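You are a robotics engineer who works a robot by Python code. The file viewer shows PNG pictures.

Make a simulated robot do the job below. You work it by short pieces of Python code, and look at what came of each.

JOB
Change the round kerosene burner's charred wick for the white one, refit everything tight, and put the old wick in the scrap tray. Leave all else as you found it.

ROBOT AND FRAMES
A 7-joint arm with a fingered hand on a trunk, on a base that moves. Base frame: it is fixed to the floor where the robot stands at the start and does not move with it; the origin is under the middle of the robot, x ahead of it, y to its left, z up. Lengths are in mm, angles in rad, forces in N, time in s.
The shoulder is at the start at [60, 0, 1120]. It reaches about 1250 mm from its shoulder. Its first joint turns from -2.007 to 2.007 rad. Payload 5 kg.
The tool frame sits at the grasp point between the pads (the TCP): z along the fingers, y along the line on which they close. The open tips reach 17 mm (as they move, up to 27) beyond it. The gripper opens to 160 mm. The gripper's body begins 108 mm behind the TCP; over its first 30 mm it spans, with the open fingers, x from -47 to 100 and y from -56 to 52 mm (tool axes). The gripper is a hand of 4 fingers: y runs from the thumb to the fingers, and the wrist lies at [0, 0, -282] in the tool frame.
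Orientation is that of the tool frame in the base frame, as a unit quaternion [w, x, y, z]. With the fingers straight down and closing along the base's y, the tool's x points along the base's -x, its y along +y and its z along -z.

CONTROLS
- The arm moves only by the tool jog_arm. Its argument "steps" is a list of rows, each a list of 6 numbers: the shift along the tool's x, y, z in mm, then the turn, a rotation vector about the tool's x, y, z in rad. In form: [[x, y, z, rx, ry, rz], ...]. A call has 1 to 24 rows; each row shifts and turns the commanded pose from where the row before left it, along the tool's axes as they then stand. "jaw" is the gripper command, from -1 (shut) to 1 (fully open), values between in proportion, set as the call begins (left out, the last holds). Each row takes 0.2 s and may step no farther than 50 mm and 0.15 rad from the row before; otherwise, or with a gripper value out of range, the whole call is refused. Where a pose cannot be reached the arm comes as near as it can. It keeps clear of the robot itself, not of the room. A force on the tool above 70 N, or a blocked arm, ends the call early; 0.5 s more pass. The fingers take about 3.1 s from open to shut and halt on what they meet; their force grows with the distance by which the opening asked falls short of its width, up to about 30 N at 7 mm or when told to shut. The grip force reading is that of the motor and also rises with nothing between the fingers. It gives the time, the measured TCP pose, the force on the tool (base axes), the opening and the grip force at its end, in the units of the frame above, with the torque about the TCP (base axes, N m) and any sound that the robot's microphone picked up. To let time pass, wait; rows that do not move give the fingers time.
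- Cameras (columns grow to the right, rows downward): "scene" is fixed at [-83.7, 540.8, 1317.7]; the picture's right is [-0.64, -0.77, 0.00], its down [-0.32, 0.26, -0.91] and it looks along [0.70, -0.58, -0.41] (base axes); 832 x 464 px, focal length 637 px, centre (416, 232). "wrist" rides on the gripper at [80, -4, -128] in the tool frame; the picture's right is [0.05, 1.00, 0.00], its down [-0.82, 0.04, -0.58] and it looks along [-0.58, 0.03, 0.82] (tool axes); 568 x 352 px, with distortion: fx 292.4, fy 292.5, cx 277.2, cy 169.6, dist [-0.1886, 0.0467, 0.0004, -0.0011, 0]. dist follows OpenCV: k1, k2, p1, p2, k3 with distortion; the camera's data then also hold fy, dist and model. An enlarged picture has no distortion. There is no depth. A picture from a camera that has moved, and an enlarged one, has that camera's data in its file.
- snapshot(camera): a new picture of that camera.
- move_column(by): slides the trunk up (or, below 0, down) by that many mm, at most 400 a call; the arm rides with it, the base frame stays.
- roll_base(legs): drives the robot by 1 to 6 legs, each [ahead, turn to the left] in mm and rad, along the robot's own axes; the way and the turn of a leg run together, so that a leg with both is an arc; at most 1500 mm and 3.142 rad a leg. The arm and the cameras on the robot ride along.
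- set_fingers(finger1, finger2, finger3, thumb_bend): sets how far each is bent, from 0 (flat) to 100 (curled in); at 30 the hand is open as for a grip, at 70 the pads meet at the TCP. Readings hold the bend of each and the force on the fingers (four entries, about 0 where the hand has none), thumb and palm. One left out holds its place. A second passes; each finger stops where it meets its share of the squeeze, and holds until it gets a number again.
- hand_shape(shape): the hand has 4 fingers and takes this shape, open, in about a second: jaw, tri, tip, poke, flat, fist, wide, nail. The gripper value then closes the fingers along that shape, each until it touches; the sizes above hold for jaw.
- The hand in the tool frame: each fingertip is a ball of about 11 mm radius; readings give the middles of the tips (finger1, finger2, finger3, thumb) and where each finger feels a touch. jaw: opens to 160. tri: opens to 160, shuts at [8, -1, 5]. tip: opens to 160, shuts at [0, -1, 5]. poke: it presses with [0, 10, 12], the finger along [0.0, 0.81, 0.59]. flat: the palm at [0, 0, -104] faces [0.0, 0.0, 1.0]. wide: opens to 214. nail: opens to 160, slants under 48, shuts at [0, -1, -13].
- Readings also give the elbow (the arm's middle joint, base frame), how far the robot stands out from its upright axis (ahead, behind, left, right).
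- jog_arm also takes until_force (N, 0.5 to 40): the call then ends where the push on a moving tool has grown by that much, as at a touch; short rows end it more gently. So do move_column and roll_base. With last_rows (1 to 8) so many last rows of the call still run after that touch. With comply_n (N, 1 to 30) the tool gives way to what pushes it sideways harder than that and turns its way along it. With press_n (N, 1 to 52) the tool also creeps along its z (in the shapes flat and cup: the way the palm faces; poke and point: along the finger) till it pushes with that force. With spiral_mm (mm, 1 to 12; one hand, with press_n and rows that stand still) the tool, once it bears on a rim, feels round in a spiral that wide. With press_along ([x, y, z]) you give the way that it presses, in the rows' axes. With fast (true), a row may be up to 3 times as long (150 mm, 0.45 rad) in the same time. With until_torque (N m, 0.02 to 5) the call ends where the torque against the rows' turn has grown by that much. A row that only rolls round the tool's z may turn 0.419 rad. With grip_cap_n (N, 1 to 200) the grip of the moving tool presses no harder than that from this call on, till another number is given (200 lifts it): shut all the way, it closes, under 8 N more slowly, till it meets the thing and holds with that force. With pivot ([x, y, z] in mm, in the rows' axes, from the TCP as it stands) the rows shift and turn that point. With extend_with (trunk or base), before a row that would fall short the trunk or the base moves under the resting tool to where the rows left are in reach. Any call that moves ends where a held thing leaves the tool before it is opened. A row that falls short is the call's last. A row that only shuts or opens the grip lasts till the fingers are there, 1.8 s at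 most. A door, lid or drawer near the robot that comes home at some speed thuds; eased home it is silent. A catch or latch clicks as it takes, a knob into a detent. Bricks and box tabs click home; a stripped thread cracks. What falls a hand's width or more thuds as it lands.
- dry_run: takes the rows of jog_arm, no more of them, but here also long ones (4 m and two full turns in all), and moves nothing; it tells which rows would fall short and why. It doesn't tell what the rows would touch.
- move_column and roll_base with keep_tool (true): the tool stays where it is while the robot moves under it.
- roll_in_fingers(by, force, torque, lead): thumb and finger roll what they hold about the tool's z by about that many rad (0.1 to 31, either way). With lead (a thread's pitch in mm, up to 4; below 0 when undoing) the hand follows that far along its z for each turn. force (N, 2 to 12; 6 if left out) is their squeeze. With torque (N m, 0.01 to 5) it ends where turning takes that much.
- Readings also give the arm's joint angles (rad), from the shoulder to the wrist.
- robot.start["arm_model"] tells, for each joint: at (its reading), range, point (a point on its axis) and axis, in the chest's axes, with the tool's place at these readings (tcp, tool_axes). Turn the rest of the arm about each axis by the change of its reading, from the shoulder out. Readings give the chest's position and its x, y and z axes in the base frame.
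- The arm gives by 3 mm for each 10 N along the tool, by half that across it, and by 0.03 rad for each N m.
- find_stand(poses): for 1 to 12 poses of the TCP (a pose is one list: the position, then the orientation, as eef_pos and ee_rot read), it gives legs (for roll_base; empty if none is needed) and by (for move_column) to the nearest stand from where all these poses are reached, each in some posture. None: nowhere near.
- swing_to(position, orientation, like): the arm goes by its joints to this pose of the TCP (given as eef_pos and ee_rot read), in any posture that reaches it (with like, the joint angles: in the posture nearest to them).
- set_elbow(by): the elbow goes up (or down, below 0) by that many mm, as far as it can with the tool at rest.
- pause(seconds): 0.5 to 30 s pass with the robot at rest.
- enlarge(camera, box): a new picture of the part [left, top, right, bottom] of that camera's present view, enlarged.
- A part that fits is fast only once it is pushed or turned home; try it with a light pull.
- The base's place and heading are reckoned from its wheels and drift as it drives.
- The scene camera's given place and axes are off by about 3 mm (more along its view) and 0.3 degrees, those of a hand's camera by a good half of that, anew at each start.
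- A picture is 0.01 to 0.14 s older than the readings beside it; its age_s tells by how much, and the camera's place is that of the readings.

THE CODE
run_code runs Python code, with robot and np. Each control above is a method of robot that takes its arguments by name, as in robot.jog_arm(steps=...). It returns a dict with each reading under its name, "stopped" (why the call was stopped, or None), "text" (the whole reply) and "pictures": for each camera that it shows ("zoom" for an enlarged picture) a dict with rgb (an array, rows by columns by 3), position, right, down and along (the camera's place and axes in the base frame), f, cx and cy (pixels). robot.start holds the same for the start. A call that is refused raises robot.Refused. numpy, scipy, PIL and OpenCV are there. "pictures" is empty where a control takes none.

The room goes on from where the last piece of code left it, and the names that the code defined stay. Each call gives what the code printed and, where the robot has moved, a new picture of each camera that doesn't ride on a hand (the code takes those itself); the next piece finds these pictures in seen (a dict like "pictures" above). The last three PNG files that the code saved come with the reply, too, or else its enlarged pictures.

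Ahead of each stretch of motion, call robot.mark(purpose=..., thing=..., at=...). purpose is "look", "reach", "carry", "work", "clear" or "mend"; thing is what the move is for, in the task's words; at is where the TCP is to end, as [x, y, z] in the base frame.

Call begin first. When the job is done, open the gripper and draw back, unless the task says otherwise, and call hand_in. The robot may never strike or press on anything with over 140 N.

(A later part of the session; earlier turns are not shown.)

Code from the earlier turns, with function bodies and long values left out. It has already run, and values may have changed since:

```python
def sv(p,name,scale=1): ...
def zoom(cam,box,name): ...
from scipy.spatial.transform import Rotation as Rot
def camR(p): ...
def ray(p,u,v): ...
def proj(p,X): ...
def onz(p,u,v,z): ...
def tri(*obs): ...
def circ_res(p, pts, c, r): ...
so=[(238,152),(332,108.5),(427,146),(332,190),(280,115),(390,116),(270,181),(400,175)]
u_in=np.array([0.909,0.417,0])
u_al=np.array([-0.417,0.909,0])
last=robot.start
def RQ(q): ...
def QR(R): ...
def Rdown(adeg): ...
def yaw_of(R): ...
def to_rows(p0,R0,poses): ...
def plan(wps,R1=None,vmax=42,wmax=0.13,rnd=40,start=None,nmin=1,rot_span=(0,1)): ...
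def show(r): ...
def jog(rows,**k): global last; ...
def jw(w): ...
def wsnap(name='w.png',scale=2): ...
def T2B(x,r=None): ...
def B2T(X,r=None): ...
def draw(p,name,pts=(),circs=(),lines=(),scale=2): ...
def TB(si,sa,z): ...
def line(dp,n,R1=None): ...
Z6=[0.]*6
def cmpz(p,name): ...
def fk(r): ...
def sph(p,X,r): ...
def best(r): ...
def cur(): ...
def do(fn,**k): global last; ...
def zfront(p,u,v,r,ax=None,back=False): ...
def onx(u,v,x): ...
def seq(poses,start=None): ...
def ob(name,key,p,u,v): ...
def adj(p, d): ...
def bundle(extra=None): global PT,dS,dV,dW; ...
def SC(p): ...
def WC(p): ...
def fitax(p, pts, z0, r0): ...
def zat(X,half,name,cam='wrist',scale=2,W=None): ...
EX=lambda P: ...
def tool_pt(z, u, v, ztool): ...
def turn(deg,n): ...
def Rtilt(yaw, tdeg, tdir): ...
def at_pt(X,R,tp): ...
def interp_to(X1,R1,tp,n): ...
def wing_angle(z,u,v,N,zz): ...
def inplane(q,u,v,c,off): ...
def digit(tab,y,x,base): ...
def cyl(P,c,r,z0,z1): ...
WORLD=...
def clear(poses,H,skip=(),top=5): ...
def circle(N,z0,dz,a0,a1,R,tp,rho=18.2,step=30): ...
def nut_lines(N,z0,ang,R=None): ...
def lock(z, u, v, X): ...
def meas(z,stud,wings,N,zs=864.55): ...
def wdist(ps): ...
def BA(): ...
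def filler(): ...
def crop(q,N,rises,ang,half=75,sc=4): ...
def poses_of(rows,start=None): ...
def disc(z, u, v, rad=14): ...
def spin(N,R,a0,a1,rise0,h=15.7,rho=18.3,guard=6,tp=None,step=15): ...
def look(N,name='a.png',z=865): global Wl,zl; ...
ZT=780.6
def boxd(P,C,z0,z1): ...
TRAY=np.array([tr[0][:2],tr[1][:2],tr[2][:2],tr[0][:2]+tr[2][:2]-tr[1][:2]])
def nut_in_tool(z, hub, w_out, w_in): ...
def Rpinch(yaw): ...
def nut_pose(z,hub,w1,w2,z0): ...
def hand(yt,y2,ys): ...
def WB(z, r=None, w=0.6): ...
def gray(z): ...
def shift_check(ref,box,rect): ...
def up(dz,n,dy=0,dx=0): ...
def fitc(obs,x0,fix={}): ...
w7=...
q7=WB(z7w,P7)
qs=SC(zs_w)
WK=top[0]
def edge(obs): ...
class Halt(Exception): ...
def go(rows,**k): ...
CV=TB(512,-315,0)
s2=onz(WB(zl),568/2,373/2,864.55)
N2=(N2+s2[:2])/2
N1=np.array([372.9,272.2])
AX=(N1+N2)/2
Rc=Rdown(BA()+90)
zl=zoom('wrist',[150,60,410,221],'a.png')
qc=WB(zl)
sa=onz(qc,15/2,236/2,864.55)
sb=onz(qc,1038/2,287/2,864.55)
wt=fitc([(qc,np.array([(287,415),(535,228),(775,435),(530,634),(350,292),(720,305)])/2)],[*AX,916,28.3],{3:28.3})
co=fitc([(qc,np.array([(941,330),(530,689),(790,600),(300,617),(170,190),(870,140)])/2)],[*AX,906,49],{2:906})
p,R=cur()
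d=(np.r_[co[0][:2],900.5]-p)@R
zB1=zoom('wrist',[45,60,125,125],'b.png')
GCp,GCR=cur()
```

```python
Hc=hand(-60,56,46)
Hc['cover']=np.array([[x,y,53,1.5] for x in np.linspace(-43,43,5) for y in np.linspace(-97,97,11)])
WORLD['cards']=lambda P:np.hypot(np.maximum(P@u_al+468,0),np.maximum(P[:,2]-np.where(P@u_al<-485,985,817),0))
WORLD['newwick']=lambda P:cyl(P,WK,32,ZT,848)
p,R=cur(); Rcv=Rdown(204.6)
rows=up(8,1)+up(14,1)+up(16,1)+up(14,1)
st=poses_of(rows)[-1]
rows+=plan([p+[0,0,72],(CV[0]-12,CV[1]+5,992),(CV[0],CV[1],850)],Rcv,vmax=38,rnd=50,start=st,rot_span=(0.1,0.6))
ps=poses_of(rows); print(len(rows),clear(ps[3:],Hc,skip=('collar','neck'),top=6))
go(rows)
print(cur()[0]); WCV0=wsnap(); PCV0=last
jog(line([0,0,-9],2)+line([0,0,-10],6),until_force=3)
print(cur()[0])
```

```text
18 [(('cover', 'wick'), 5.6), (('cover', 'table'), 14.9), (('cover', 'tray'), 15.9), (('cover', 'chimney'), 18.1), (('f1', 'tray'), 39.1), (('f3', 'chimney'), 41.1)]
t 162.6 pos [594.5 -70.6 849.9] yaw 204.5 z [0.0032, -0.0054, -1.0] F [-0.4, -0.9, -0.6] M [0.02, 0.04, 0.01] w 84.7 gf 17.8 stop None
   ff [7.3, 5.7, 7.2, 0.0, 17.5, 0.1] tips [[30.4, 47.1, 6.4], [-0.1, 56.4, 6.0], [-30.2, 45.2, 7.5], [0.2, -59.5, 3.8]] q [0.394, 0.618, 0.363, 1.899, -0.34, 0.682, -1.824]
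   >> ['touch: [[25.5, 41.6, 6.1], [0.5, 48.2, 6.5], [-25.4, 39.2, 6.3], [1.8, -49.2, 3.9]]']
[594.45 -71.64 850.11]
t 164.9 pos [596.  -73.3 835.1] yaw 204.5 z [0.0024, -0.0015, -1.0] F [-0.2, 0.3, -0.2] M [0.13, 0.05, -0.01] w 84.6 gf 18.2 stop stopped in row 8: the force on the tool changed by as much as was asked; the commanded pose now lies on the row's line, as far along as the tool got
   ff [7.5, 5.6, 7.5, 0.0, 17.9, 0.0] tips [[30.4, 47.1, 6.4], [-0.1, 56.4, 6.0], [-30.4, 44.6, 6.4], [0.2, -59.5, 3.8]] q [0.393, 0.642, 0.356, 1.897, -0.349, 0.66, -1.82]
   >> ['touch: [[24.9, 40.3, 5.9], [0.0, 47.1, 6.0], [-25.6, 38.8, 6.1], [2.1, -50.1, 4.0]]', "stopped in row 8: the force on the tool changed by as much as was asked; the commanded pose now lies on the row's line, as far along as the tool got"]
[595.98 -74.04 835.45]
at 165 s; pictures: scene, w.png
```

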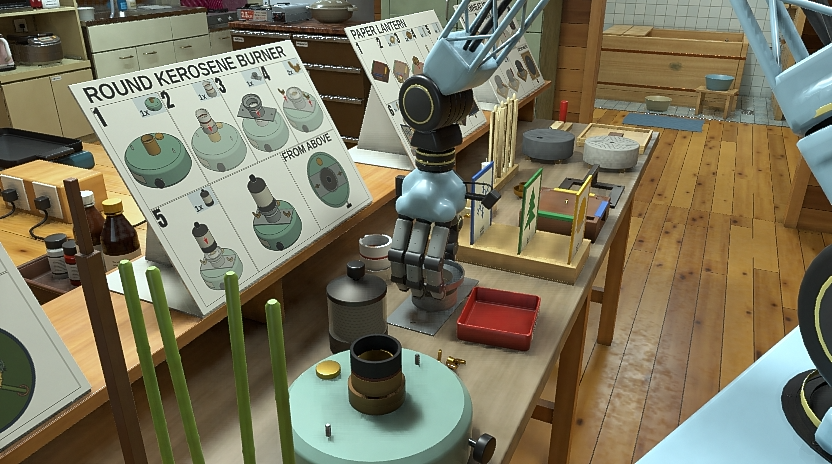

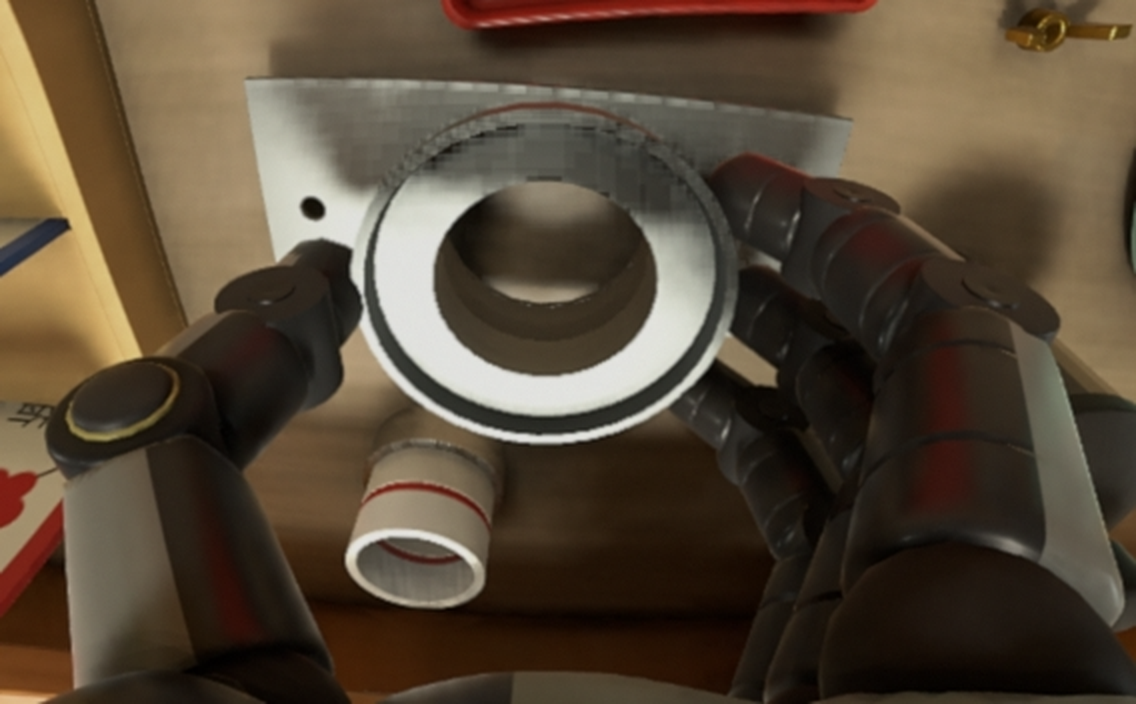

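```python
CVp,CVR=cur(); PCV=last
WCV=wsnap(None); zNW=zat(np.r_[WK[:2],825],75,'a.png',W=WCV); qNW=WB(zNW)
zOld=zoom('scene',[305,325,465,440],'b.png')
WORLD['cover']=lambda P:np.minimum(cyl(P,CVp,49,ZT,837),cyl(P,CVp,0,ZT,ZT)+500)
del WORLD['collar'],WORLD['neck']
WORLD['wick']=lambda P:cyl(P,AX,32,850,916)
robot.mark(purpose='clear',thing='wick cover',at=[CVp[0],CVp[1],880])
jog([[0,0,0.3,0,0,0],Z6,Z6],jaw=jw(116))
```

```text
t 166.9 pos [595.9 -73.5 834.8] yaw 204.5 z [0.0032, -0.0054, -1.0] F [-0.2, 0.6, -0.2] M [0.02, 0.02, 0.02] w 117.1 gf 0.1 stop None
   ff [0.0, 0.1, 0.0, 0.1, 0.0, 0.0] tips [[30.1, 67.8, 7.0], [0.2, 69.0, 5.7], [-30.1, 69.6, 7.2], [-0.2, -71.0, 4.7]] q [0.387, 0.642, 0.353, 1.899, -0.353, 0.658, -1.817]
   >> ['mean force: [-0.77, 0.2, -0.12]']
at 167 s; pictures: scene, a.png, b.png
```

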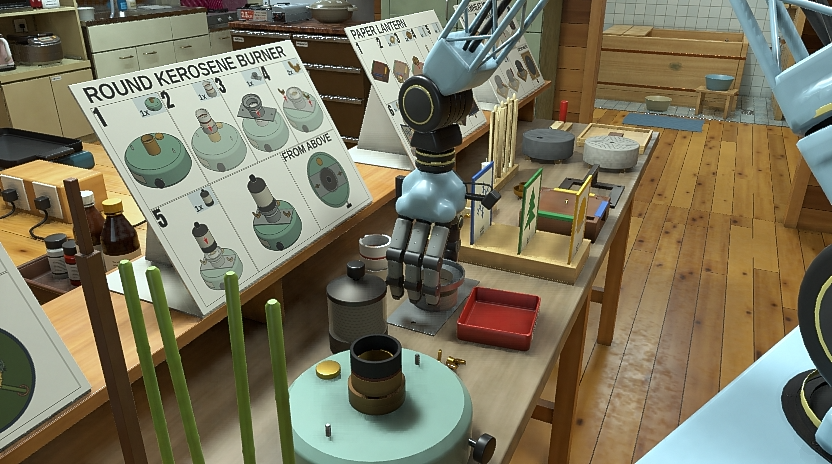

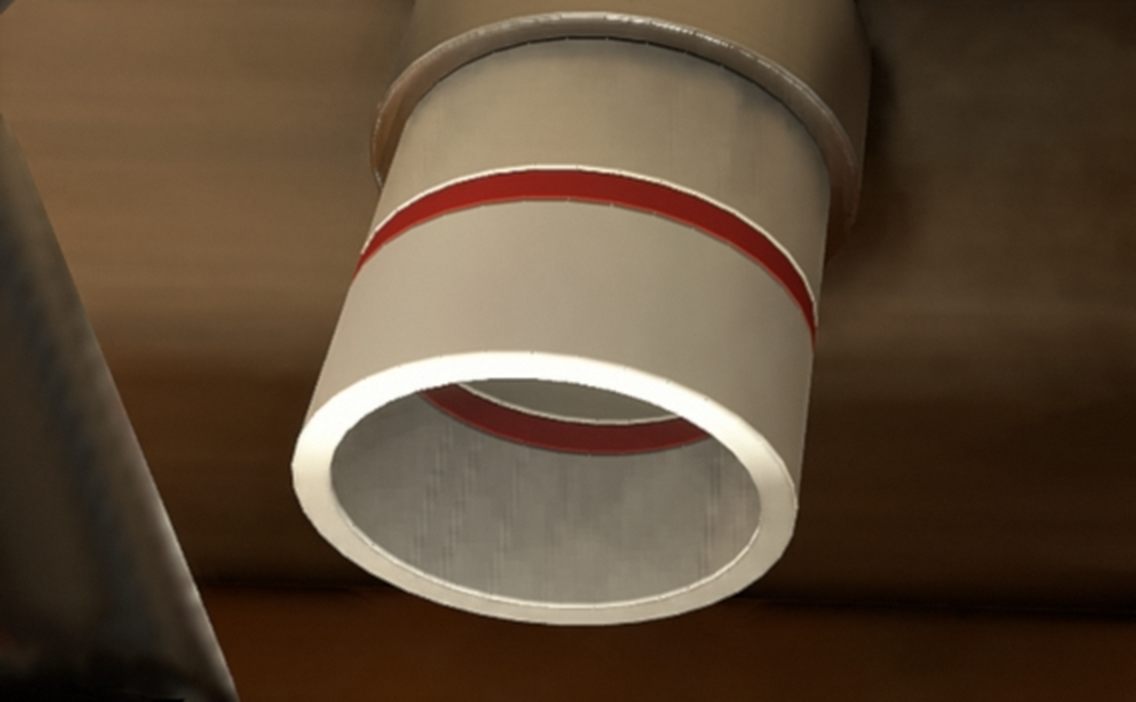

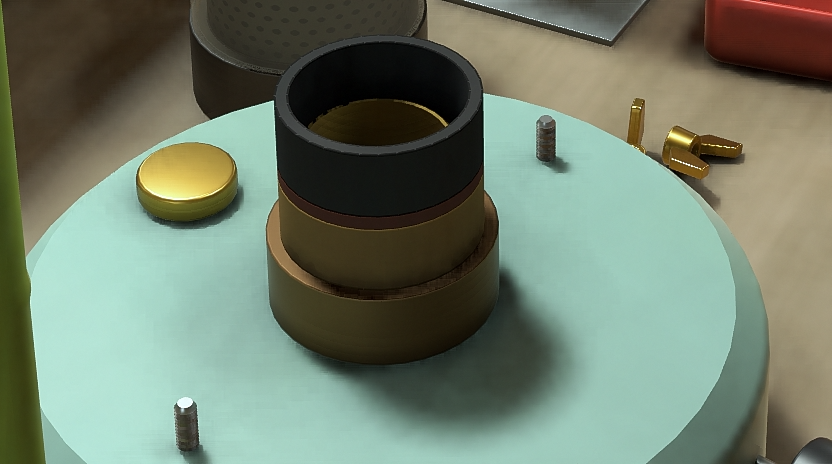

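```python
AX=np.array([390.6,195.5])
p,R=cur(); Rw=Rdown(204.6)
rows=plan([p+[0,0,125],(AX[0]+10,AX[1]-14,960),(AX[0],AX[1],908)],Rw,vmax=40,rnd=45)
print(len(rows),clear(poses_of(rows),hand(-71,69,69),top=4))
robot.mark(purpose='reach',thing='charred wick',at=[AX[0],AX[1],908])
go(rows[:3]+[],jaw=jw(116)) if False else None
go(rows,jaw=jw(108))
Wl=wsnap(); zl=zoom('wrist',[150,60,410,221],'a.png'); sv(zl,'a.png',2); print(cur()[0])
```

```text
14 [(('f2', 'cover'), 10.5), (('thumb', 'cover'), 11.3), (('f1', 'cover'), 16.4), (('f3', 'cover'), 16.5)]
t 170.2 pos [392.6 196.8 909.8] yaw 204.4 z [0.0004, -0.002, -1.0] F [-0.1, -0.2, -0.8] M [0.04, 0.0, 0.01] w 107.6 gf 0.0 stop None
   ff [0.0, 0.1, 0.1, 0.1, 0.1, 0.0] tips [[30.4, 64.1, 6.2], [-0.2, 64.0, 5.9], [-29.2, 64.8, 6.2], [0.1, -66.2, 3.9]] q [0.045, 0.305, 0.541, 2.283, -0.278, 0.614, -1.292]
[392.17 195.95 910.18]
at 170 s; pictures: scene, w.png, a.png
```

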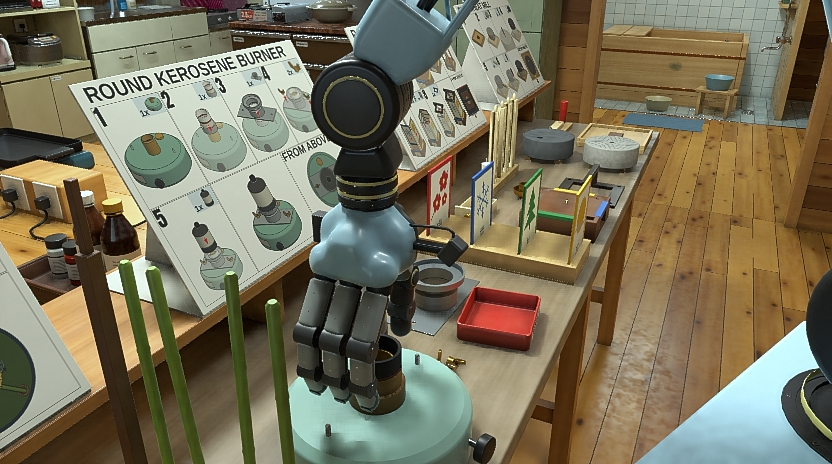

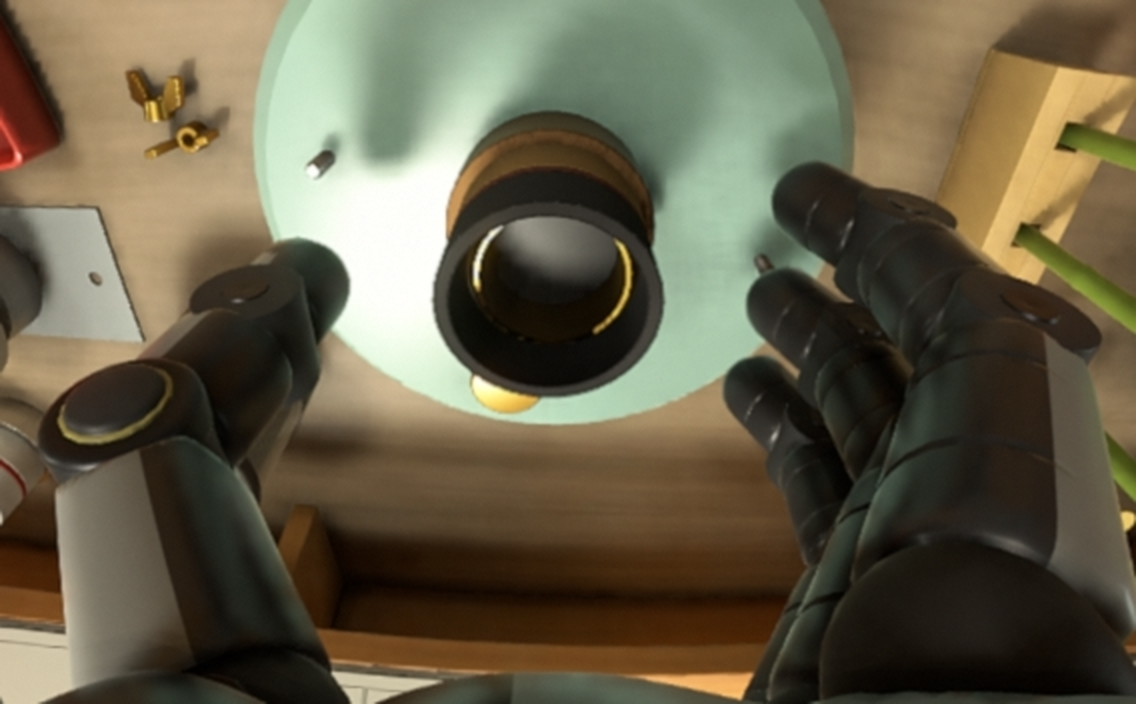

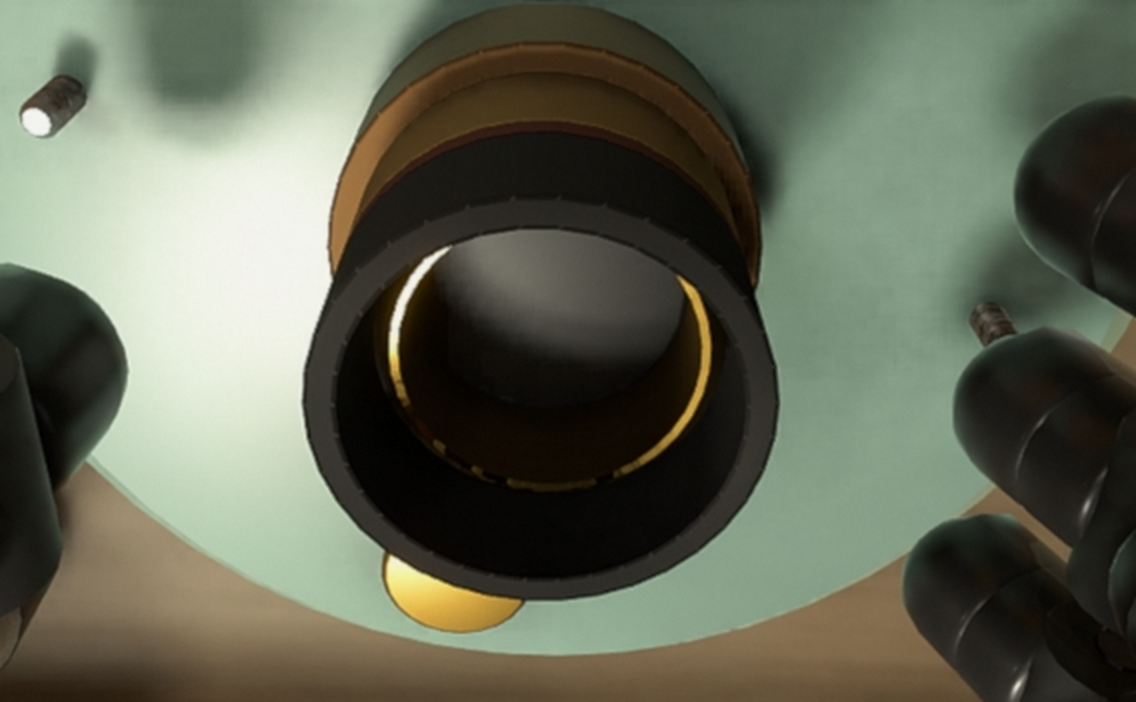

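```python
qc=WB(zl)
wt=fitc([(qc,np.array([(303,395),(545,196),(778,400),(545,601),(370,255),(725,270),(380,550),(715,545)])/2)],[*AX,916,28.3],{3:28.3}); print(wt)
p,R=cur(); d=(np.r_[wt[0][:2],908]-p)@R; print(d)
jog([[d[0]/3,(d[1]+1.0)/3,d[2]/3,0,0,0]]*3,jaw=jw(64))
jog([Z6],jaw=-1,grip_cap_n=18)
for k in range(3):
    if last['finger forces'][4]>13: break
    jog([Z6]*3)
print(cur()[0]); Wl=wsnap()
```

```text
(array([390.44, 193.57, 917.99,  28.3 ]), array([-0.6,  0.1, -1.2, -1. ,  0.4,  0.2,  0.4,  1.7]))
[ 2.55 -1.45  2.19]
t 171.3 pos [388.7 195.2 906.9] yaw 204.4 z [0.0004, -0.002, -1.0] F [0.4, 0.5, 0.6] M [0.0, -0.04, 0.02] w 73.3 gf 0.1 stop None
   ff [0.0, 0.0, 0.0, 0.1, 0.0, 0.0] tips [[30.9, 44.3, 6.9], [-0.1, 44.9, 5.7], [-29.3, 44.4, 5.6], [0.2, -50.4, 4.4]] q [0.045, 0.305, 0.539, 2.292, -0.281, 0.604, -1.29]
t 173.0 pos [388.6 195.  907. ] yaw 204.4 z [0.0004, -0.002, -1.0] F [-0.1, 0.1, 0.1] M [0.01, 0.04, -0.01] w 45.4 gf 0.0 stop None
   ff [0.0, 0.3, 0.0, 0.0, 0.6, 0.1] tips [[30.2, 26.4, 5.4], [0.1, 37.7, 6.6], [-30.1, 26.2, 5.6], [-0.6, -40.3, 5.5]] q [0.045, 0.305, 0.539, 2.292, -0.281, 0.604, -1.29]
   >> ['mean force: [-0.03, -0.01, 0.04]', 'touch: [-, [0.2, 28.6, 6.6], -, [-0.3, -27.7, 5.3]]']
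t 174.1 pos [388.5 195.2 906.7] yaw 204.4 z [0.0, 0.0, -1.0] F [0.1, 0.0, 0.4] M [0.03, 0.0, 0.03] w 42.0 gf 18.5 stop None
   ff [3.9, 5.5, 5.2, 0.1, 15.7, 0.1] tips [[30.8, 20.9, 6.2], [0.5, 36.8, 6.3], [-30.3, 22.4, 6.4], [0.0, -37.2, 3.3]] q [0.045, 0.307, 0.539, 2.293, -0.281, 0.602, -1.29]
   >> ['mean force: [-0.21, 0.38, 0.12]', 'touch: [[22.6, 16.4, 5.4], [0.0, 29.6, 5.9], [-24.6, 16.1, 6.0], [0.2, -27.0, 3.6]]']
[388.98 194.42 906.49]
at 174 s; pictures: scene, w.png
```

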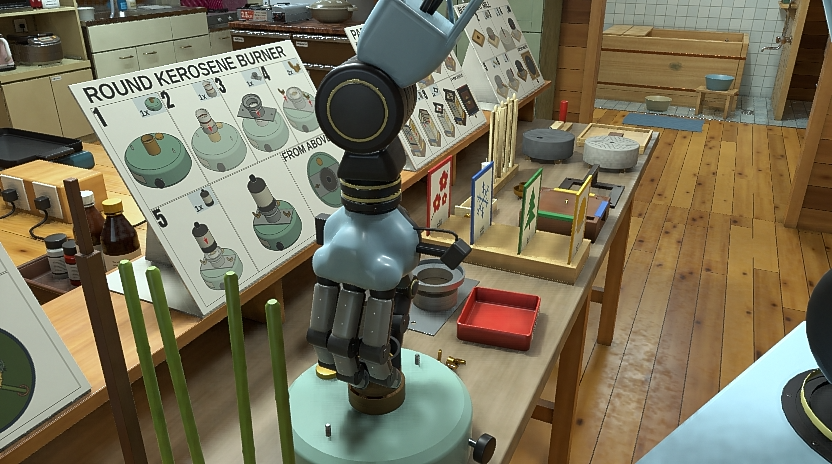

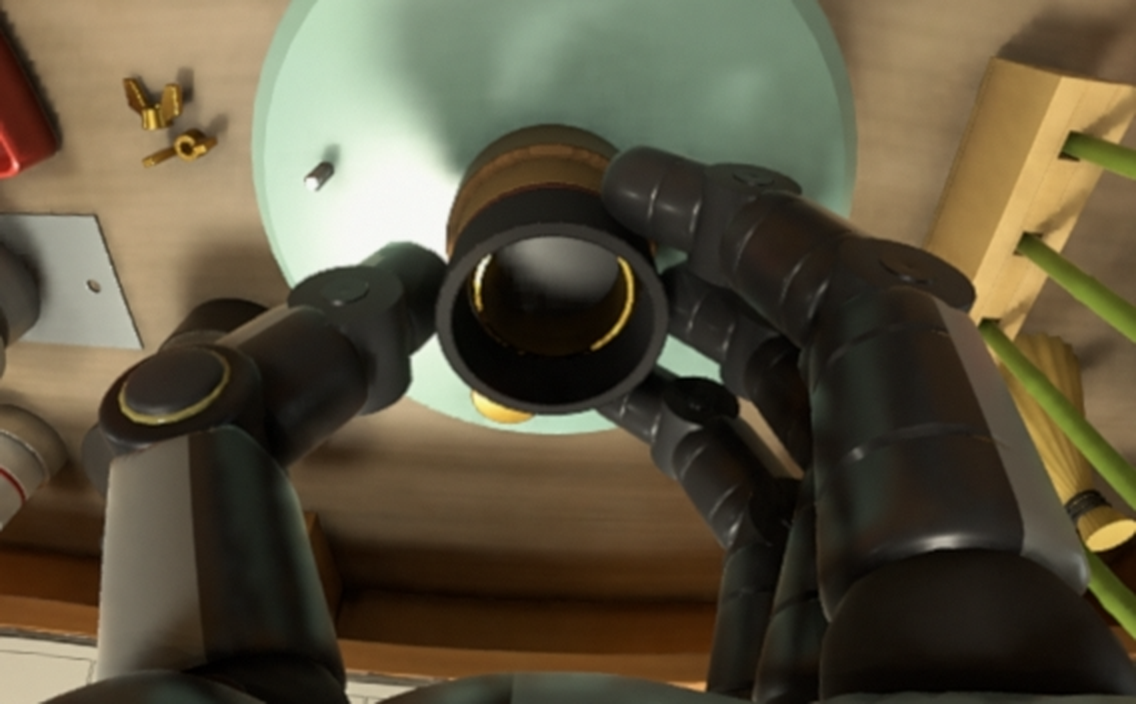

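```python
GWp,GWR=cur()
TC=TRAY.mean(0); print(TC)
robot.mark(purpose='work',thing='charred wick',at=[GWp[0],GWp[1],GWp[2]+62])
jog(up(12,6),until_force=7)
print(cur()[0]); zoom('scene',[305,325,465,440],'b.png');
```

```text
[ 477.09 -103.13]
t 175.9 pos [388.7 196.1 918.1] yaw 204.4 z [0.0004, -0.002, -1.0] F [0.5, -0.2, -0.8] M [0.02, -0.01, -0.03] w 41.8 gf 17.8 stop None
   ff [4.0, 5.4, 5.5, 0.0, 15.9, 0.1] tips [[30.8, 20.9, 6.2], [0.5, 36.8, 6.3], [-30.3, 22.4, 6.4], [0.0, -37.2, 3.3]] q [0.058, 0.284, 0.553, 2.286, -0.258, 0.627, -1.307]
   >> ['touch: [[23.3, 16.4, 5.8], [-0.1, 29.5, 6.0], [-23.9, 16.4, 5.6], [-0.2, -27.1, 4.0]]']
[389.05 195.16 918.58]
at 176 s; pictures: scene, b.png
```

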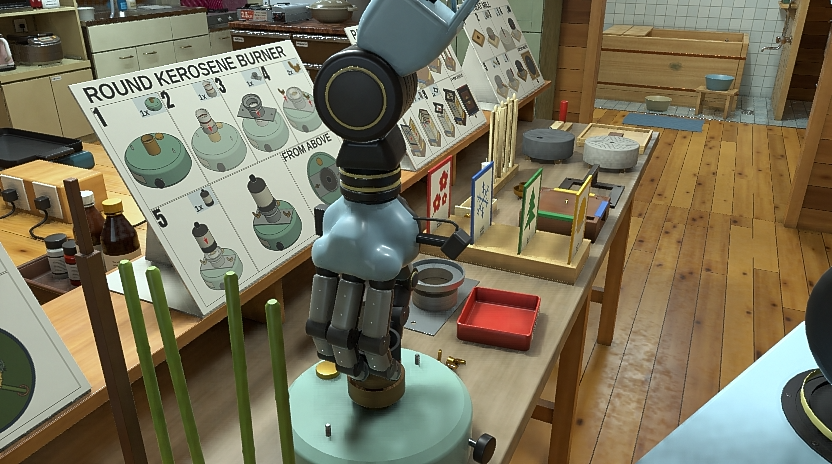

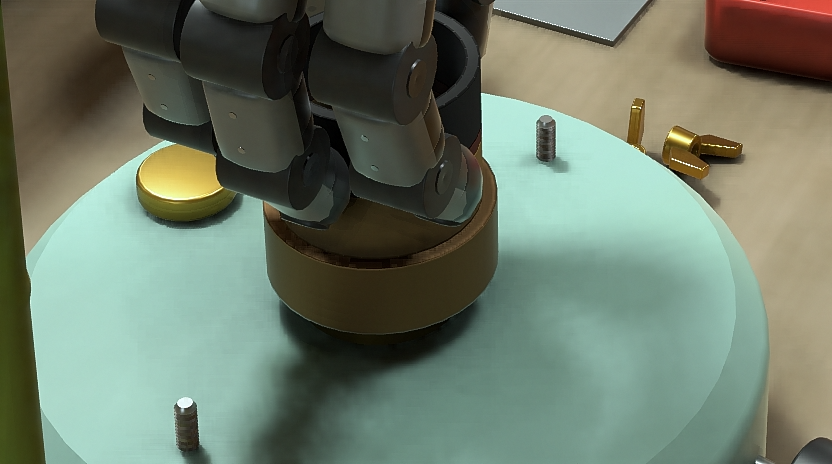

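```python
WORLD['wick']=lambda P:cyl(P,AX,24,850,898.5)
Hw=hand(-37,37,22); Hw['held']=np.array([[32*np.cos(a),32*np.sin(a),56,1] for a in np.linspace(0,6.28,16)])
p,R=cur()
rows=up(6,1)+up(11,1)+up(14,1)+up(14,1)
st=poses_of(rows)[-1]
Rt=Rdown(208)
rows+=plan([p+[0,0,62],(TC[0]-4,TC[1]+14,965),(TC[0],TC[1],858)],Rt,vmax=40,rnd=70,start=st)
print(len(rows),clear(poses_of(rows)[3:],Hw,skip=('tray',),top=4))
robot.mark(purpose='carry',thing='charred wick',at=[TC[0],TC[1],840])
go(rows)
print(cur()[0]); Wl=wsnap(); zoom('scene',[430,260,570,360],'b.png'); zTube=zoom('scene',[305,325,465,440],'c.png')
```

```text
16 [(('held', 'wick'), 10.2), (('held', 'table'), 20.4), (('held', 'cover'), 40.4), (('f3', 'cover'), 44.8)]
t 179.6 pos [ 476.2 -104.   858.2] yaw 208.2 z [-0.0053, 0.0048, -1.0] F [1.0, -0.2, -0.6] M [-0.05, -0.01, 0.03] w 41.7 gf 18.0 stop None
   ff [4.2, 5.4, 6.1, 0.0, 15.7, 0.0] tips [[30.8, 20.9, 6.2], [0.5, 36.8, 6.3], [-30.3, 22.4, 6.4], [0.0, -37.2, 3.3]] q [0.492, 0.452, 0.337, 2.18, -0.267, 0.553, -2.021]
   >> ['touch: [[23.4, 17.1, 6.7], [1.1, 28.0, 6.5], [-24.3, 15.6, 6.6], [0.1, -27.1, 3.9]]']
[ 476.36 -103.82  858.3 ]
at 180 s; pictures: scene, w.png, b.png, c.png
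```

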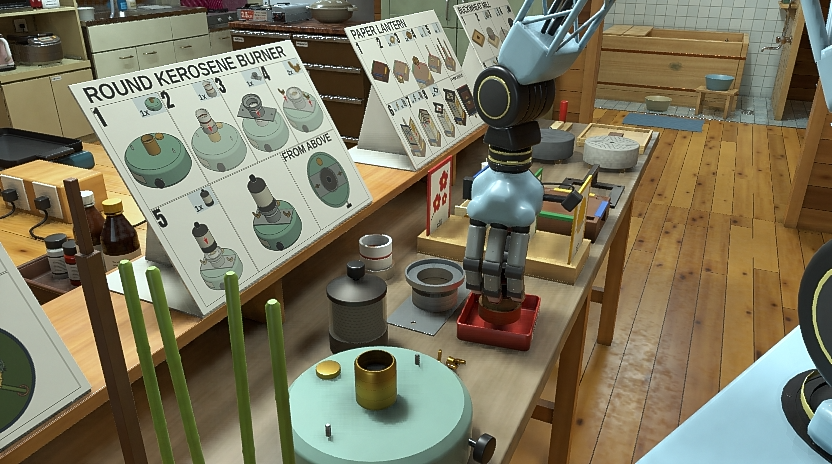

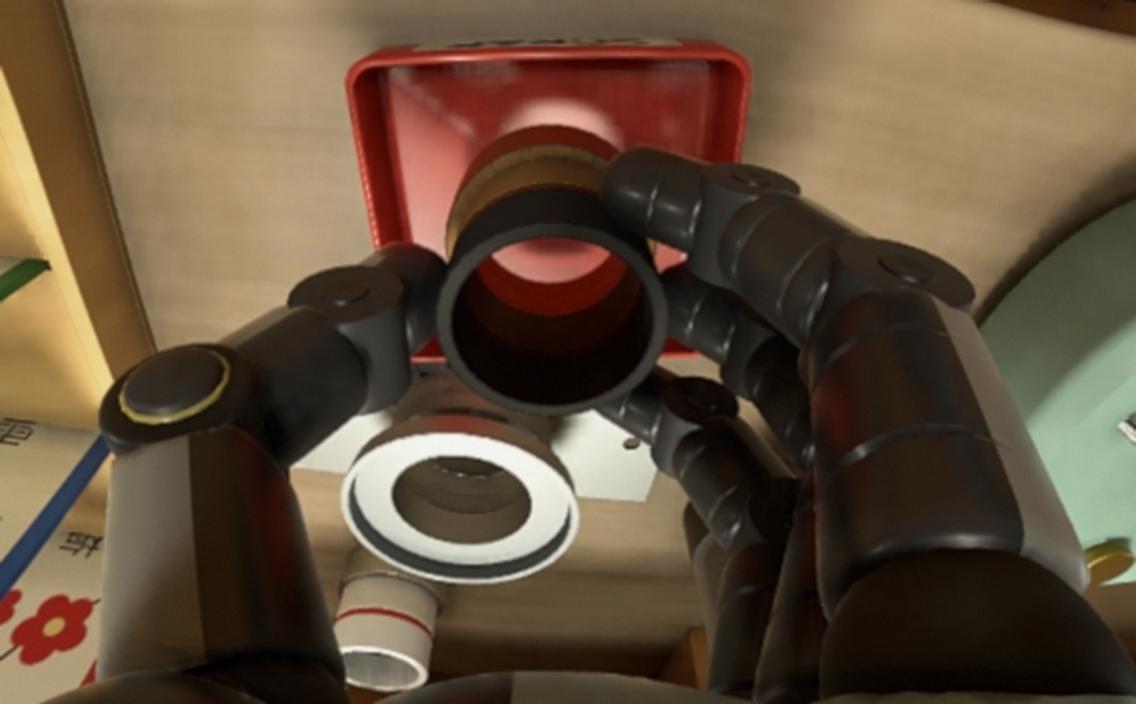

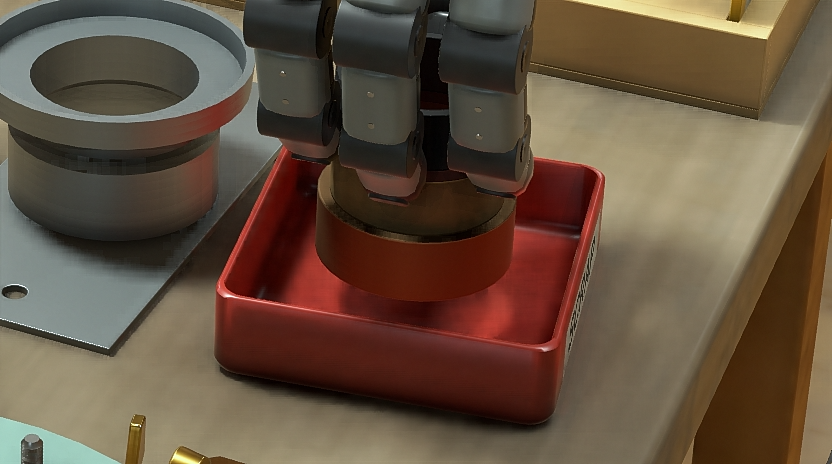

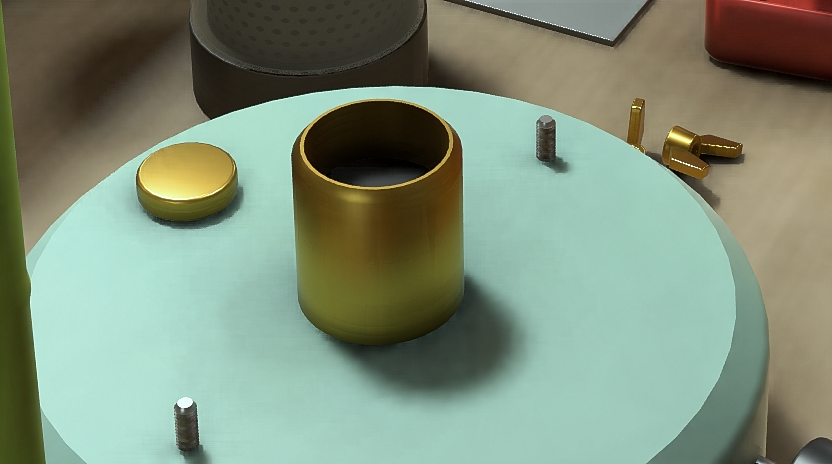

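```python
jog(line([0,0,-10],2)+line([0,0,-14],7),until_force=2.5)
print(cur()[0]); OWp=cur()[0]
if last['stopped'] and 'force' in last['stopped']:
    robot.mark(purpose='clear',thing='charred wick',at=[TC[0],TC[1],900])
    jog([[0,0,0.3,0,0,0],Z6,Z6],jaw=jw(80))
zoom('scene',[430,260,570,360],'b.png');
```

```text
t 181.6 pos [ 478.2 -104.6  840.3] yaw 208.2 z [-0.0039, 0.0073, -1.0] F [-0.3, -0.2, 0.9] M [0.03, 0.03, 0.01] w 42.0 gf 18.2 stop stopped in row 8: the force on the tool changed by as much as was asked; the commanded pose now lies on the row's line, as far along as the tool got
   ff [4.7, 5.8, 6.3, 0.0, 16.4, 0.1] tips [[30.8, 20.9, 6.2], [0.5, 36.8, 6.3], [-30.3, 22.4, 6.4], [0.0, -37.2, 3.3]] q [0.478, 0.485, 0.319, 2.182, -0.288, 0.52, -2.004]
   >> ['touch: [[22.6, 15.8, 5.7], [-0.1, 29.2, 6.1], [-23.3, 15.8, 6.2], [-0.2, -26.6, 3.2]]', "stopped in row 8: the force on the tool changed by as much as was asked; the commanded pose now lies on the row's line, as far along as the tool got"]
[ 477.18 -105.13  840.1 ]
t 183.6 pos [ 478.2 -104.7  840.1] yaw 208.2 z [-0.0034, 0.0053, -1.0] F [-0.3, -0.3, -0.3] M [0.0, -0.03, 0.0] w 80.7 gf 0.1 stop None
   ff [0.0, 0.0, 0.1, 0.0, 0.0, 0.1] tips [[29.6, 49.5, 6.8], [-0.6, 50.6, 6.0], [-29.6, 50.2, 5.6], [0.1, -53.5, 4.8]] q [0.476, 0.487, 0.318, 2.182, -0.29, 0.517, -2.0]
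   >> ['mean force: [-0.03, 0.14, -0.14]']
at 184 s; pictures: scene, b.png
```

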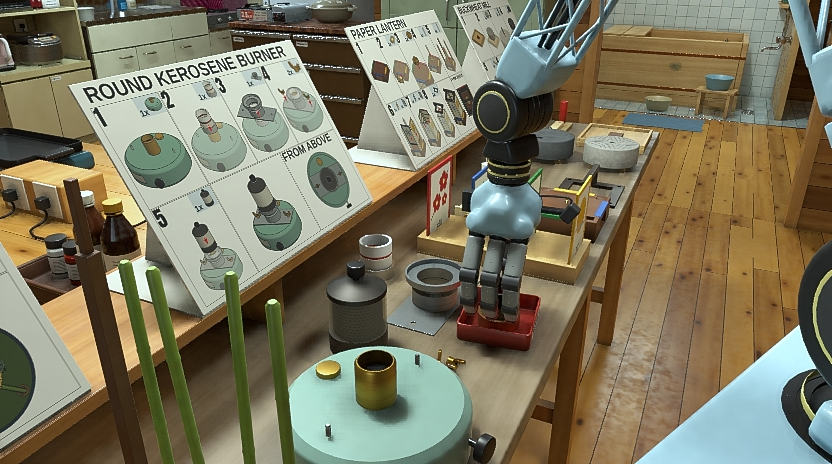

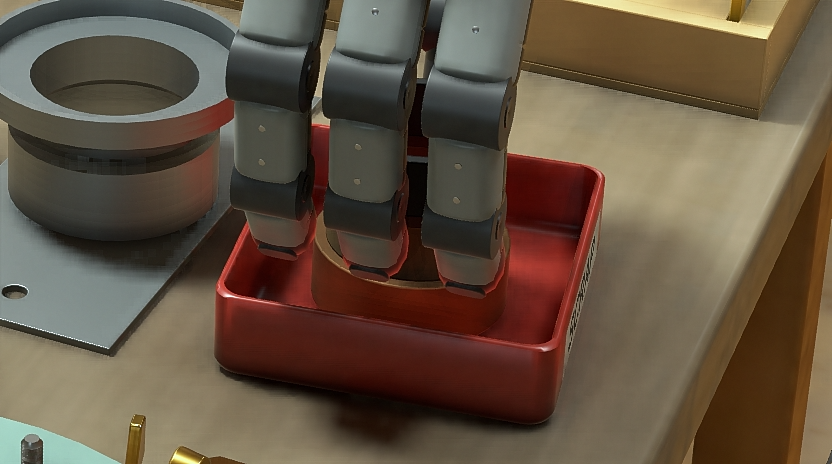

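```python
nw=np.array([(292,468),(520,351),(797,510),(590,626),(400,366),(700,400),(400,590),(730,597)])/2
f1=fitc([(qNW,nw)],[735,-59,847,28.3],{3:28.3}); print(f1)
f2=fitc([(qNW,nw),(qs,so),(q7,w7)],[735,-59,847,28.3]); print(f2)
WK=np.r_[(f1[0][:3]+f2[0][:3])/2,28.3]; print(WK)
WORLD['oldwick']=lambda P:cyl(P,OWp,32,ZT,850)
WORLD['cover']=lambda P:np.minimum(cyl(P,CVp,49,ZT,837),np.maximum(cyl(P,CVp,106,ZT,784.5),0))
tpW=np.array([0,-1.5,5.3])
for th in (40,45,50):
  for zg in (830,835):
    R=Rtilt(204.6,th,204.6); g=at_pt([WK[0],WK[1],zg],R,tpW)
    print(th,zg,clear([g],hand(-52,50,124),skip=('newwick',),top=4),clear([g],hand(-38,36,98),skip=('newwick',),top=2),clear([(g[0]-R[:,2]*k,R) for k in (15,30,50)],hand(-52,50,124),top=3))
```

```text
(array([733.12, -62.61, 849.28,  28.3 ]), array([-1.2,  1.8, -0.4,  0.4,  0.8, -1.4,  0.7,  0.5]))
(array([738.51, -60.78, 845.67,  28.91]), array([ 2.9,  0. , -2.4,  2.8,  0.3, -4.2,  4.2,  1.6, -1.9,  0.4, -0.4,  0.7,  1.4, -0.2, -0.2, -0.5, -1.1,  0.3,  1.2,  2.6,  3.4,  2.4, -1.1, -0.5, -0.2,
       -5.2, -3.5]))
[735.82 -61.7  847.47  28.3 ]
40 830 [(('f3', 'shelf'), 5.3), (('f1', 'cover'), 20.4), (('f3', 'sheet'), 21.8), (('body', 'cover'), 27.2)] [(('f3', 'shelf'), 5.0), (('f1', 'cover'), 18.2)] [(('f3', 'shelf'), 6.3), (('thumb', 'newwick'), 8.2), (('f2', 'newwick'), 9.0)]
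40 835 [(('f3', 'shelf'), 2.4), (('f3', 'sheet'), 17.3), (('f1', 'cover'), 24.4), (('f2', 'shelf'), 31.6)] [(('f3', 'shelf'), 2.0), (('f3', 'sheet'), 13.2)] [(('f3', 'shelf'), 3.7), (('thumb', 'newwick'), 8.2), (('f2', 'newwick'), 9.0)]
45 830 [(('f3', 'shelf'), 9.5), (('body', 'cover'), 14.1), (('f1', 'cover'), 14.2), (('f3', 'sheet'), 26.5)] [(('f3', 'shelf'), 9.1), (('f1', 'cover'), 12.1)] [(('thumb', 'newwick'), 8.4), (('f2', 'newwick'), 9.1), (('f3', 'shelf'), 10.8)]
45 835 [(('f3', 'shelf'), 6.2), (('f1', 'cover'), 18.1), (('body', 'cover'), 19.0), (('f3', 'sheet'), 21.8)] [(('f3', 'shelf'), 5.6), (('f1', 'cover'), 16.1)] [(('f3', 'shelf'), 7.8), (('thumb', 'newwick'), 8.4), (('f2', 'newwick'), 9.1)]
50 830 [(('body', 'cover'), 1.1), (('f1', 'cover'), 7.1), (('f3', 'shelf'), 13.3), (('f1', 'table'), 28.0)] [(('body', 'cover'), 1.1), (('f1', 'cover'), 5.5)] [(('thumb', 'newwick'), 8.6), (('f2', 'newwick'), 9.3), (('f1', 'cover'), 10.8)]
50 835 [(('body', 'cover'), 5.8), (('f3', 'shelf'), 9.5), (('f1', 'cover'), 11.6), (('f1', 'table'), 33.0)] [(('body', 'cover'), 5.8), (('f3', 'shelf'), 9.2)] [(('thumb', 'newwick'), 8.6), (('f2', 'newwick'), 9.3), (('f3', 'shelf'), 11.5)]
at 184 s; pictures: none, as the robot has not moved
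```

```python
RW=Rtilt(204.6,45,204.6); gW=at_pt([WK[0],WK[1],829.5],RW,tpW)[0]
p,R=cur()
rows1=plan([p+[0,0,32],p+[20,14,62]],vmax=25,rnd=20)
st=poses_of(rows1)[-1]
print(clear(poses_of(rows1),hand(-53,50,50),top=3),clear([st],hand(-90,88,124),top=3))
pre=gW-RW[:,2]*50
rows2=plan([gW-RW[:,2]*120+[0,0,5],pre],RW,vmax=35,rnd=50,start=st,rot_span=(0,0.85))
print(len(rows2),clear(poses_of(rows2,st),hand(-60,58,124),top=4),clear(poses_of(rows2,st)[:4],hand(-90,88,124),top=2))
print(robot.dry_run(steps=rows1+rows2)['text'])
```

```text
[(('f2', 'oldwick'), 6.8), (('thumb', 'oldwick'), 9.6), (('f1', 'oldwick'), 14.9)] [(('thumb', 'oldwick'), 63.3), (('f2', 'oldwick'), 65.8), (('f3', 'chimney'), 74.1)]
9 [(('f3', 'shelf'), 24.8), (('f2', 'newwick'), 28.9), (('thumb', 'newwick'), 29.2), (('f3', 'sheet'), 29.2)] [(('f3', 'chimney'), 43.5), (('f2', 'chimney'), 60.0)]
would fall short: row 10, 11, 12 (row 10: the arm would meet the robot's body; short by 30.0 mm and 0.122 rad; another posture of the arm reaches the last pose; with extend_with the robot looks for a place from which the rows are in reach)
fingertips at the last pose, as now bent (base frame): [[663.0, -37.0, 843.0], [682.0, -28.0, 865.0], [702.0, -20.0, 886.0], [724.0, -123.0, 866.0]]
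at 184 s; pictures: scene
```

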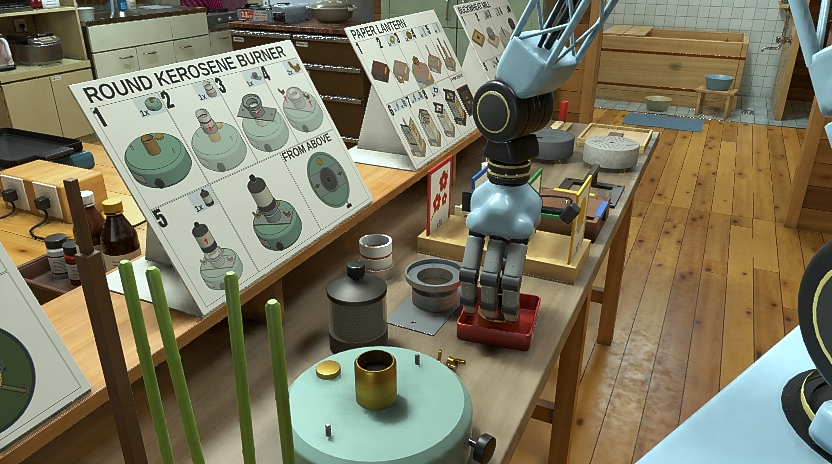

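```python
def dr(rows): return robot.dry_run(steps=rows)['text'].split('\n')[0]
for k in range(1,len(rows1+rows2)+1): pass
base=[st]
def tr_(wps,R1,span=(0,1),start=st,vmax=35):
    r=plan(wps,R1,vmax=vmax,rnd=50,start=start,rot_span=span); return r
for nm,wps,span in [('late',[gW-RW[:,2]*120+[0,0,20],pre],(0.3,1)),('early',[gW-RW[:,2]*120+[0,0,5],pre],(0,0.5)),('high',[gW-RW[:,2]*150+[0,0,60],pre],(0,0.8)),('left',[gW-RW[:,2]*120+[0,50,25],pre],(0,0.9))]:
    r=tr_(wps,RW,span); print(nm,len(r),dr(rows1+r))
for th in (30,35,40): 
    R=Rtilt(204.6,th,204.6); print(th,dr(rows1+tr_([gW-R[:,2]*120,gW-R[:,2]*50],R,(0,0.85))))
print(robot.find_stand(poses=[gW.tolist()+QR(RW),pre.tolist()+QR(RW)])['text'])
print(last['elbow'],last['chest position'])
```

```text
late 11 would fall short: row 13, 14, 15 (row 13: the arm would meet the robot's body; short by 17.0 mm and 0.087 rad; another posture of the arm reaches the last pose; with extend_with the robot looks for a place from which the rows are in reach)
early 14 would fall short: row 9, 10, 11 (row 9: the arm would meet the robot's body; short by 9.0 mm and 0.07 rad; another posture of the arm reaches the last pose; with extend_with the robot looks for a place from which the rows are in reach)
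high 11 would fall short: row 11, 12, 13, 14, 15 (row 11: the arm would meet the robot's body; short by 21.0 mm and 0.07 rad; another posture of the arm reaches the last pose; with extend_with the robot looks for a place from which the rows are in reach)
left 9 would fall short: row 10, 11, 12, 13 (row 10: the arm would meet the robot's body; short by 9.0 mm and 0.035 rad; another posture of the arm reaches the last pose; with extend_with the robot looks for a place from which the rows are in reach)
30 every row is in reach
35 would fall short: row 11 (row 11: the arm would meet the robot's body; short by 8.0 mm and 0.017 rad; another posture of the arm reaches the last pose; with extend_with the robot looks for a place from which the rows are in reach)
40 would fall short: row 10, 11 (row 10: the arm would meet the robot's body; short by 9.0 mm and 0.035 rad; another posture of the arm reaches the last pose; with extend_with the robot looks for a place from which the rows are in reach)
legs: []
by: 0.0
[216.4, -112.3, 1502.5] [-90.2, -1.5, 1080.0]
at 184 s; pictures: scene
```

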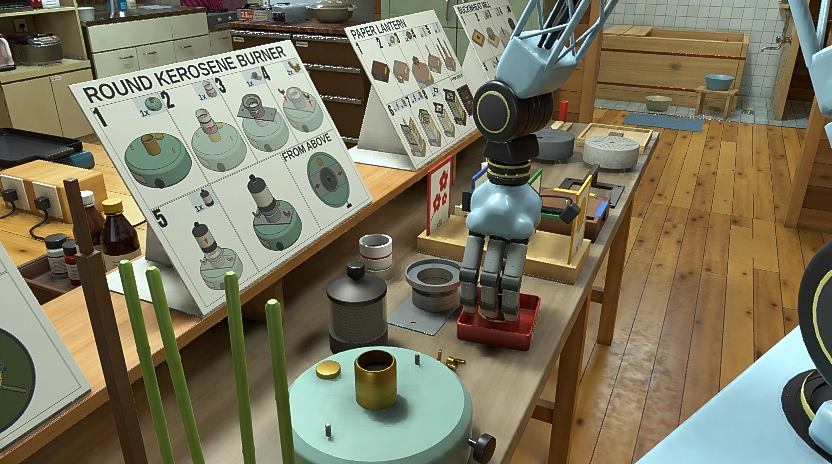

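```python
def fine(poses,start,n=6):
    out=[]; p0,R0=start
    for p,R in poses:
        rv=Rot.from_matrix(R0.T@R).as_rotvec()
        out+=[(p0+(p-p0)*k/n,R0@Rot.from_rotvec(rv*k/n).as_matrix()) for k in range(1,n+1)]; p0,R0=p,R
    return out
for th,zg in ((33,816),(35,816),(37,816),(40,818)):
    R=Rtilt(204.6,th,204.6); g=at_pt([WK[0],WK[1],zg],R,tpW)[0]
    print('--',th,clear([(g,R)],hand(-48,46,124),skip=('newwick',),top=2),clear([(g,R)],hand(-38,36,98),skip=('newwick',),top=3))
    for lab,via in (('a',[(g-R[:,2]*110,R)]),('b',[(g-R[:,2]*110+[0,40,20],Rtilt(204.6,th*0.6,190))])):
      ps=[st]+via+[(g-R[:,2]*50,R),(g,R)]
      print('  ',lab,dr(seq(ps))[:120])
    for yb in (235,250,265):
        Rb=Rtilt(yb,th,yb); b=at_pt([AX[0],AX[1],850+zg-780.6],Rb,tpW)[0]
        ps2=ps+[(g-u_in*40+[0,0,40],R),(g-u_in*60+[0,0,150],R),(b+[0,0,80],Rb),(b,Rb)]
        print('     ',yb,round(wdist([(b,Rb)])),dr(seq(ps2))[:140])
```

```text
-- 33 [(('f3', 'shelf'), 5.8), (('f3', 'sheet'), 13.9)] [(('f3', 'shelf'), 5.5), (('f1', 'cover'), 10.3), (('f1', 'table'), 10.9)]
   a every row is in reach
   b every row is in reach
      235 340 would fall short: row 7, 8 (row 7: the arm would meet the robot's body; short by 300.0 mm and 0.384 rad; the last pose is in reach with the 
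      250 372 would fall short: row 7, 8 (row 7: the arm would meet the robot's body; short by 334.0 mm and 0.646 rad; another posture of the arm reaches 
      265 410 would fall short: row 7, 8 (row 7: the arm would meet the robot's body; short by 341.0 mm and 0.89 rad; another posture of the arm reaches t
-- 35 [(('f3', 'shelf'), 8.1), (('f1', 'cover'), 16.5)] [(('f3', 'shelf'), 7.8), (('f1', 'cover'), 9.8), (('f1', 'table'), 10.0)]
   a would fall short: row 2, 3, 4 (row 2: the arm would meet the robot's body; short by 21.0 mm and 0.07 rad; another postur
   b would fall short: row 3, 4 (row 3: the arm would meet the robot's body; short by 10.0 mm and 0.035 rad; another posture 
      235 334 would fall short: row 3, 4, 5, 6, 7, 8 (row 3: the arm would meet the robot's body; short by 10.0 mm and 0.035 rad; the last pose is in reac
      250 368 would fall short: row 3, 4, 5, 6, 7, 8 (row 3: the arm would meet the robot's body; short by 10.0 mm and 0.035 rad; another posture of the a
      265 408 would fall short: row 3, 4, 5, 6, 7, 8 (row 3: the arm would meet the robot's body; short by 10.0 mm and 0.035 rad; another posture of the a
-- 37 [(('f3', 'shelf'), 10.5), (('f1', 'cover'), 13.7)] [(('f1', 'table'), 9.1), (('f1', 'cover'), 9.3), (('f3', 'shelf'), 10.2)]
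   a would fall short: row 2, 3, 4 (row 2: the arm would meet the robot's body; short by 35.0 mm and 0.122 rad; another postu
   b would fall short: row 3, 4 (row 3: the arm would meet the robot's body; short by 20.0 mm and 0.07 rad; another posture o
      235 327 would fall short: row 3, 4, 5, 6, 7, 8 (row 3: the arm would meet the robot's body; short by 20.0 mm and 0.07 rad; the last pose is in reach
      250 364 would fall short: row 3, 4, 5, 6, 7, 8 (row 3: the arm would meet the robot's body; short by 20.0 mm and 0.07 rad; another posture of the ar
      265 406 would fall short: row 3, 4, 5, 6, 7, 8 (row 3: the arm would meet the robot's body; short by 20.0 mm and 0.07 rad; another posture of the ar
-- 40 [(('f1', 'cover'), 11.1), (('f3', 'shelf'), 12.5)] [(('f1', 'cover'), 9.2), (('f1', 'table'), 9.7), (('f3', 'shelf'), 12.1)]
   a would fall short: row 2, 3, 4 (row 2: the arm would meet the robot's body; short by 45.0 mm and 0.192 rad; another postu
   b would fall short: row 3, 4 (row 3: the arm would meet the robot's body; short by 35.0 mm and 0.14 rad; another posture o
      235 318 would fall short: row 3, 4, 5, 6, 7, 8 (row 3: the arm would meet the robot's body; short by 35.0 mm and 0.14 rad; the last pose is in reach
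      250 358 would fall short: row 3, 4, 5, 6, 7, 8 (row 3: the arm would meet the robot's body; short by 35.0 mm and 0.14 rad; another posture of the ar
      265 404 would fall short: row 3, 4, 5, 6, 7, 8 (row 3: the arm would meet the robot's body; short by 35.0 mm and 0.14 rad; another posture of the ar
at 184 s; pictures: scene
```

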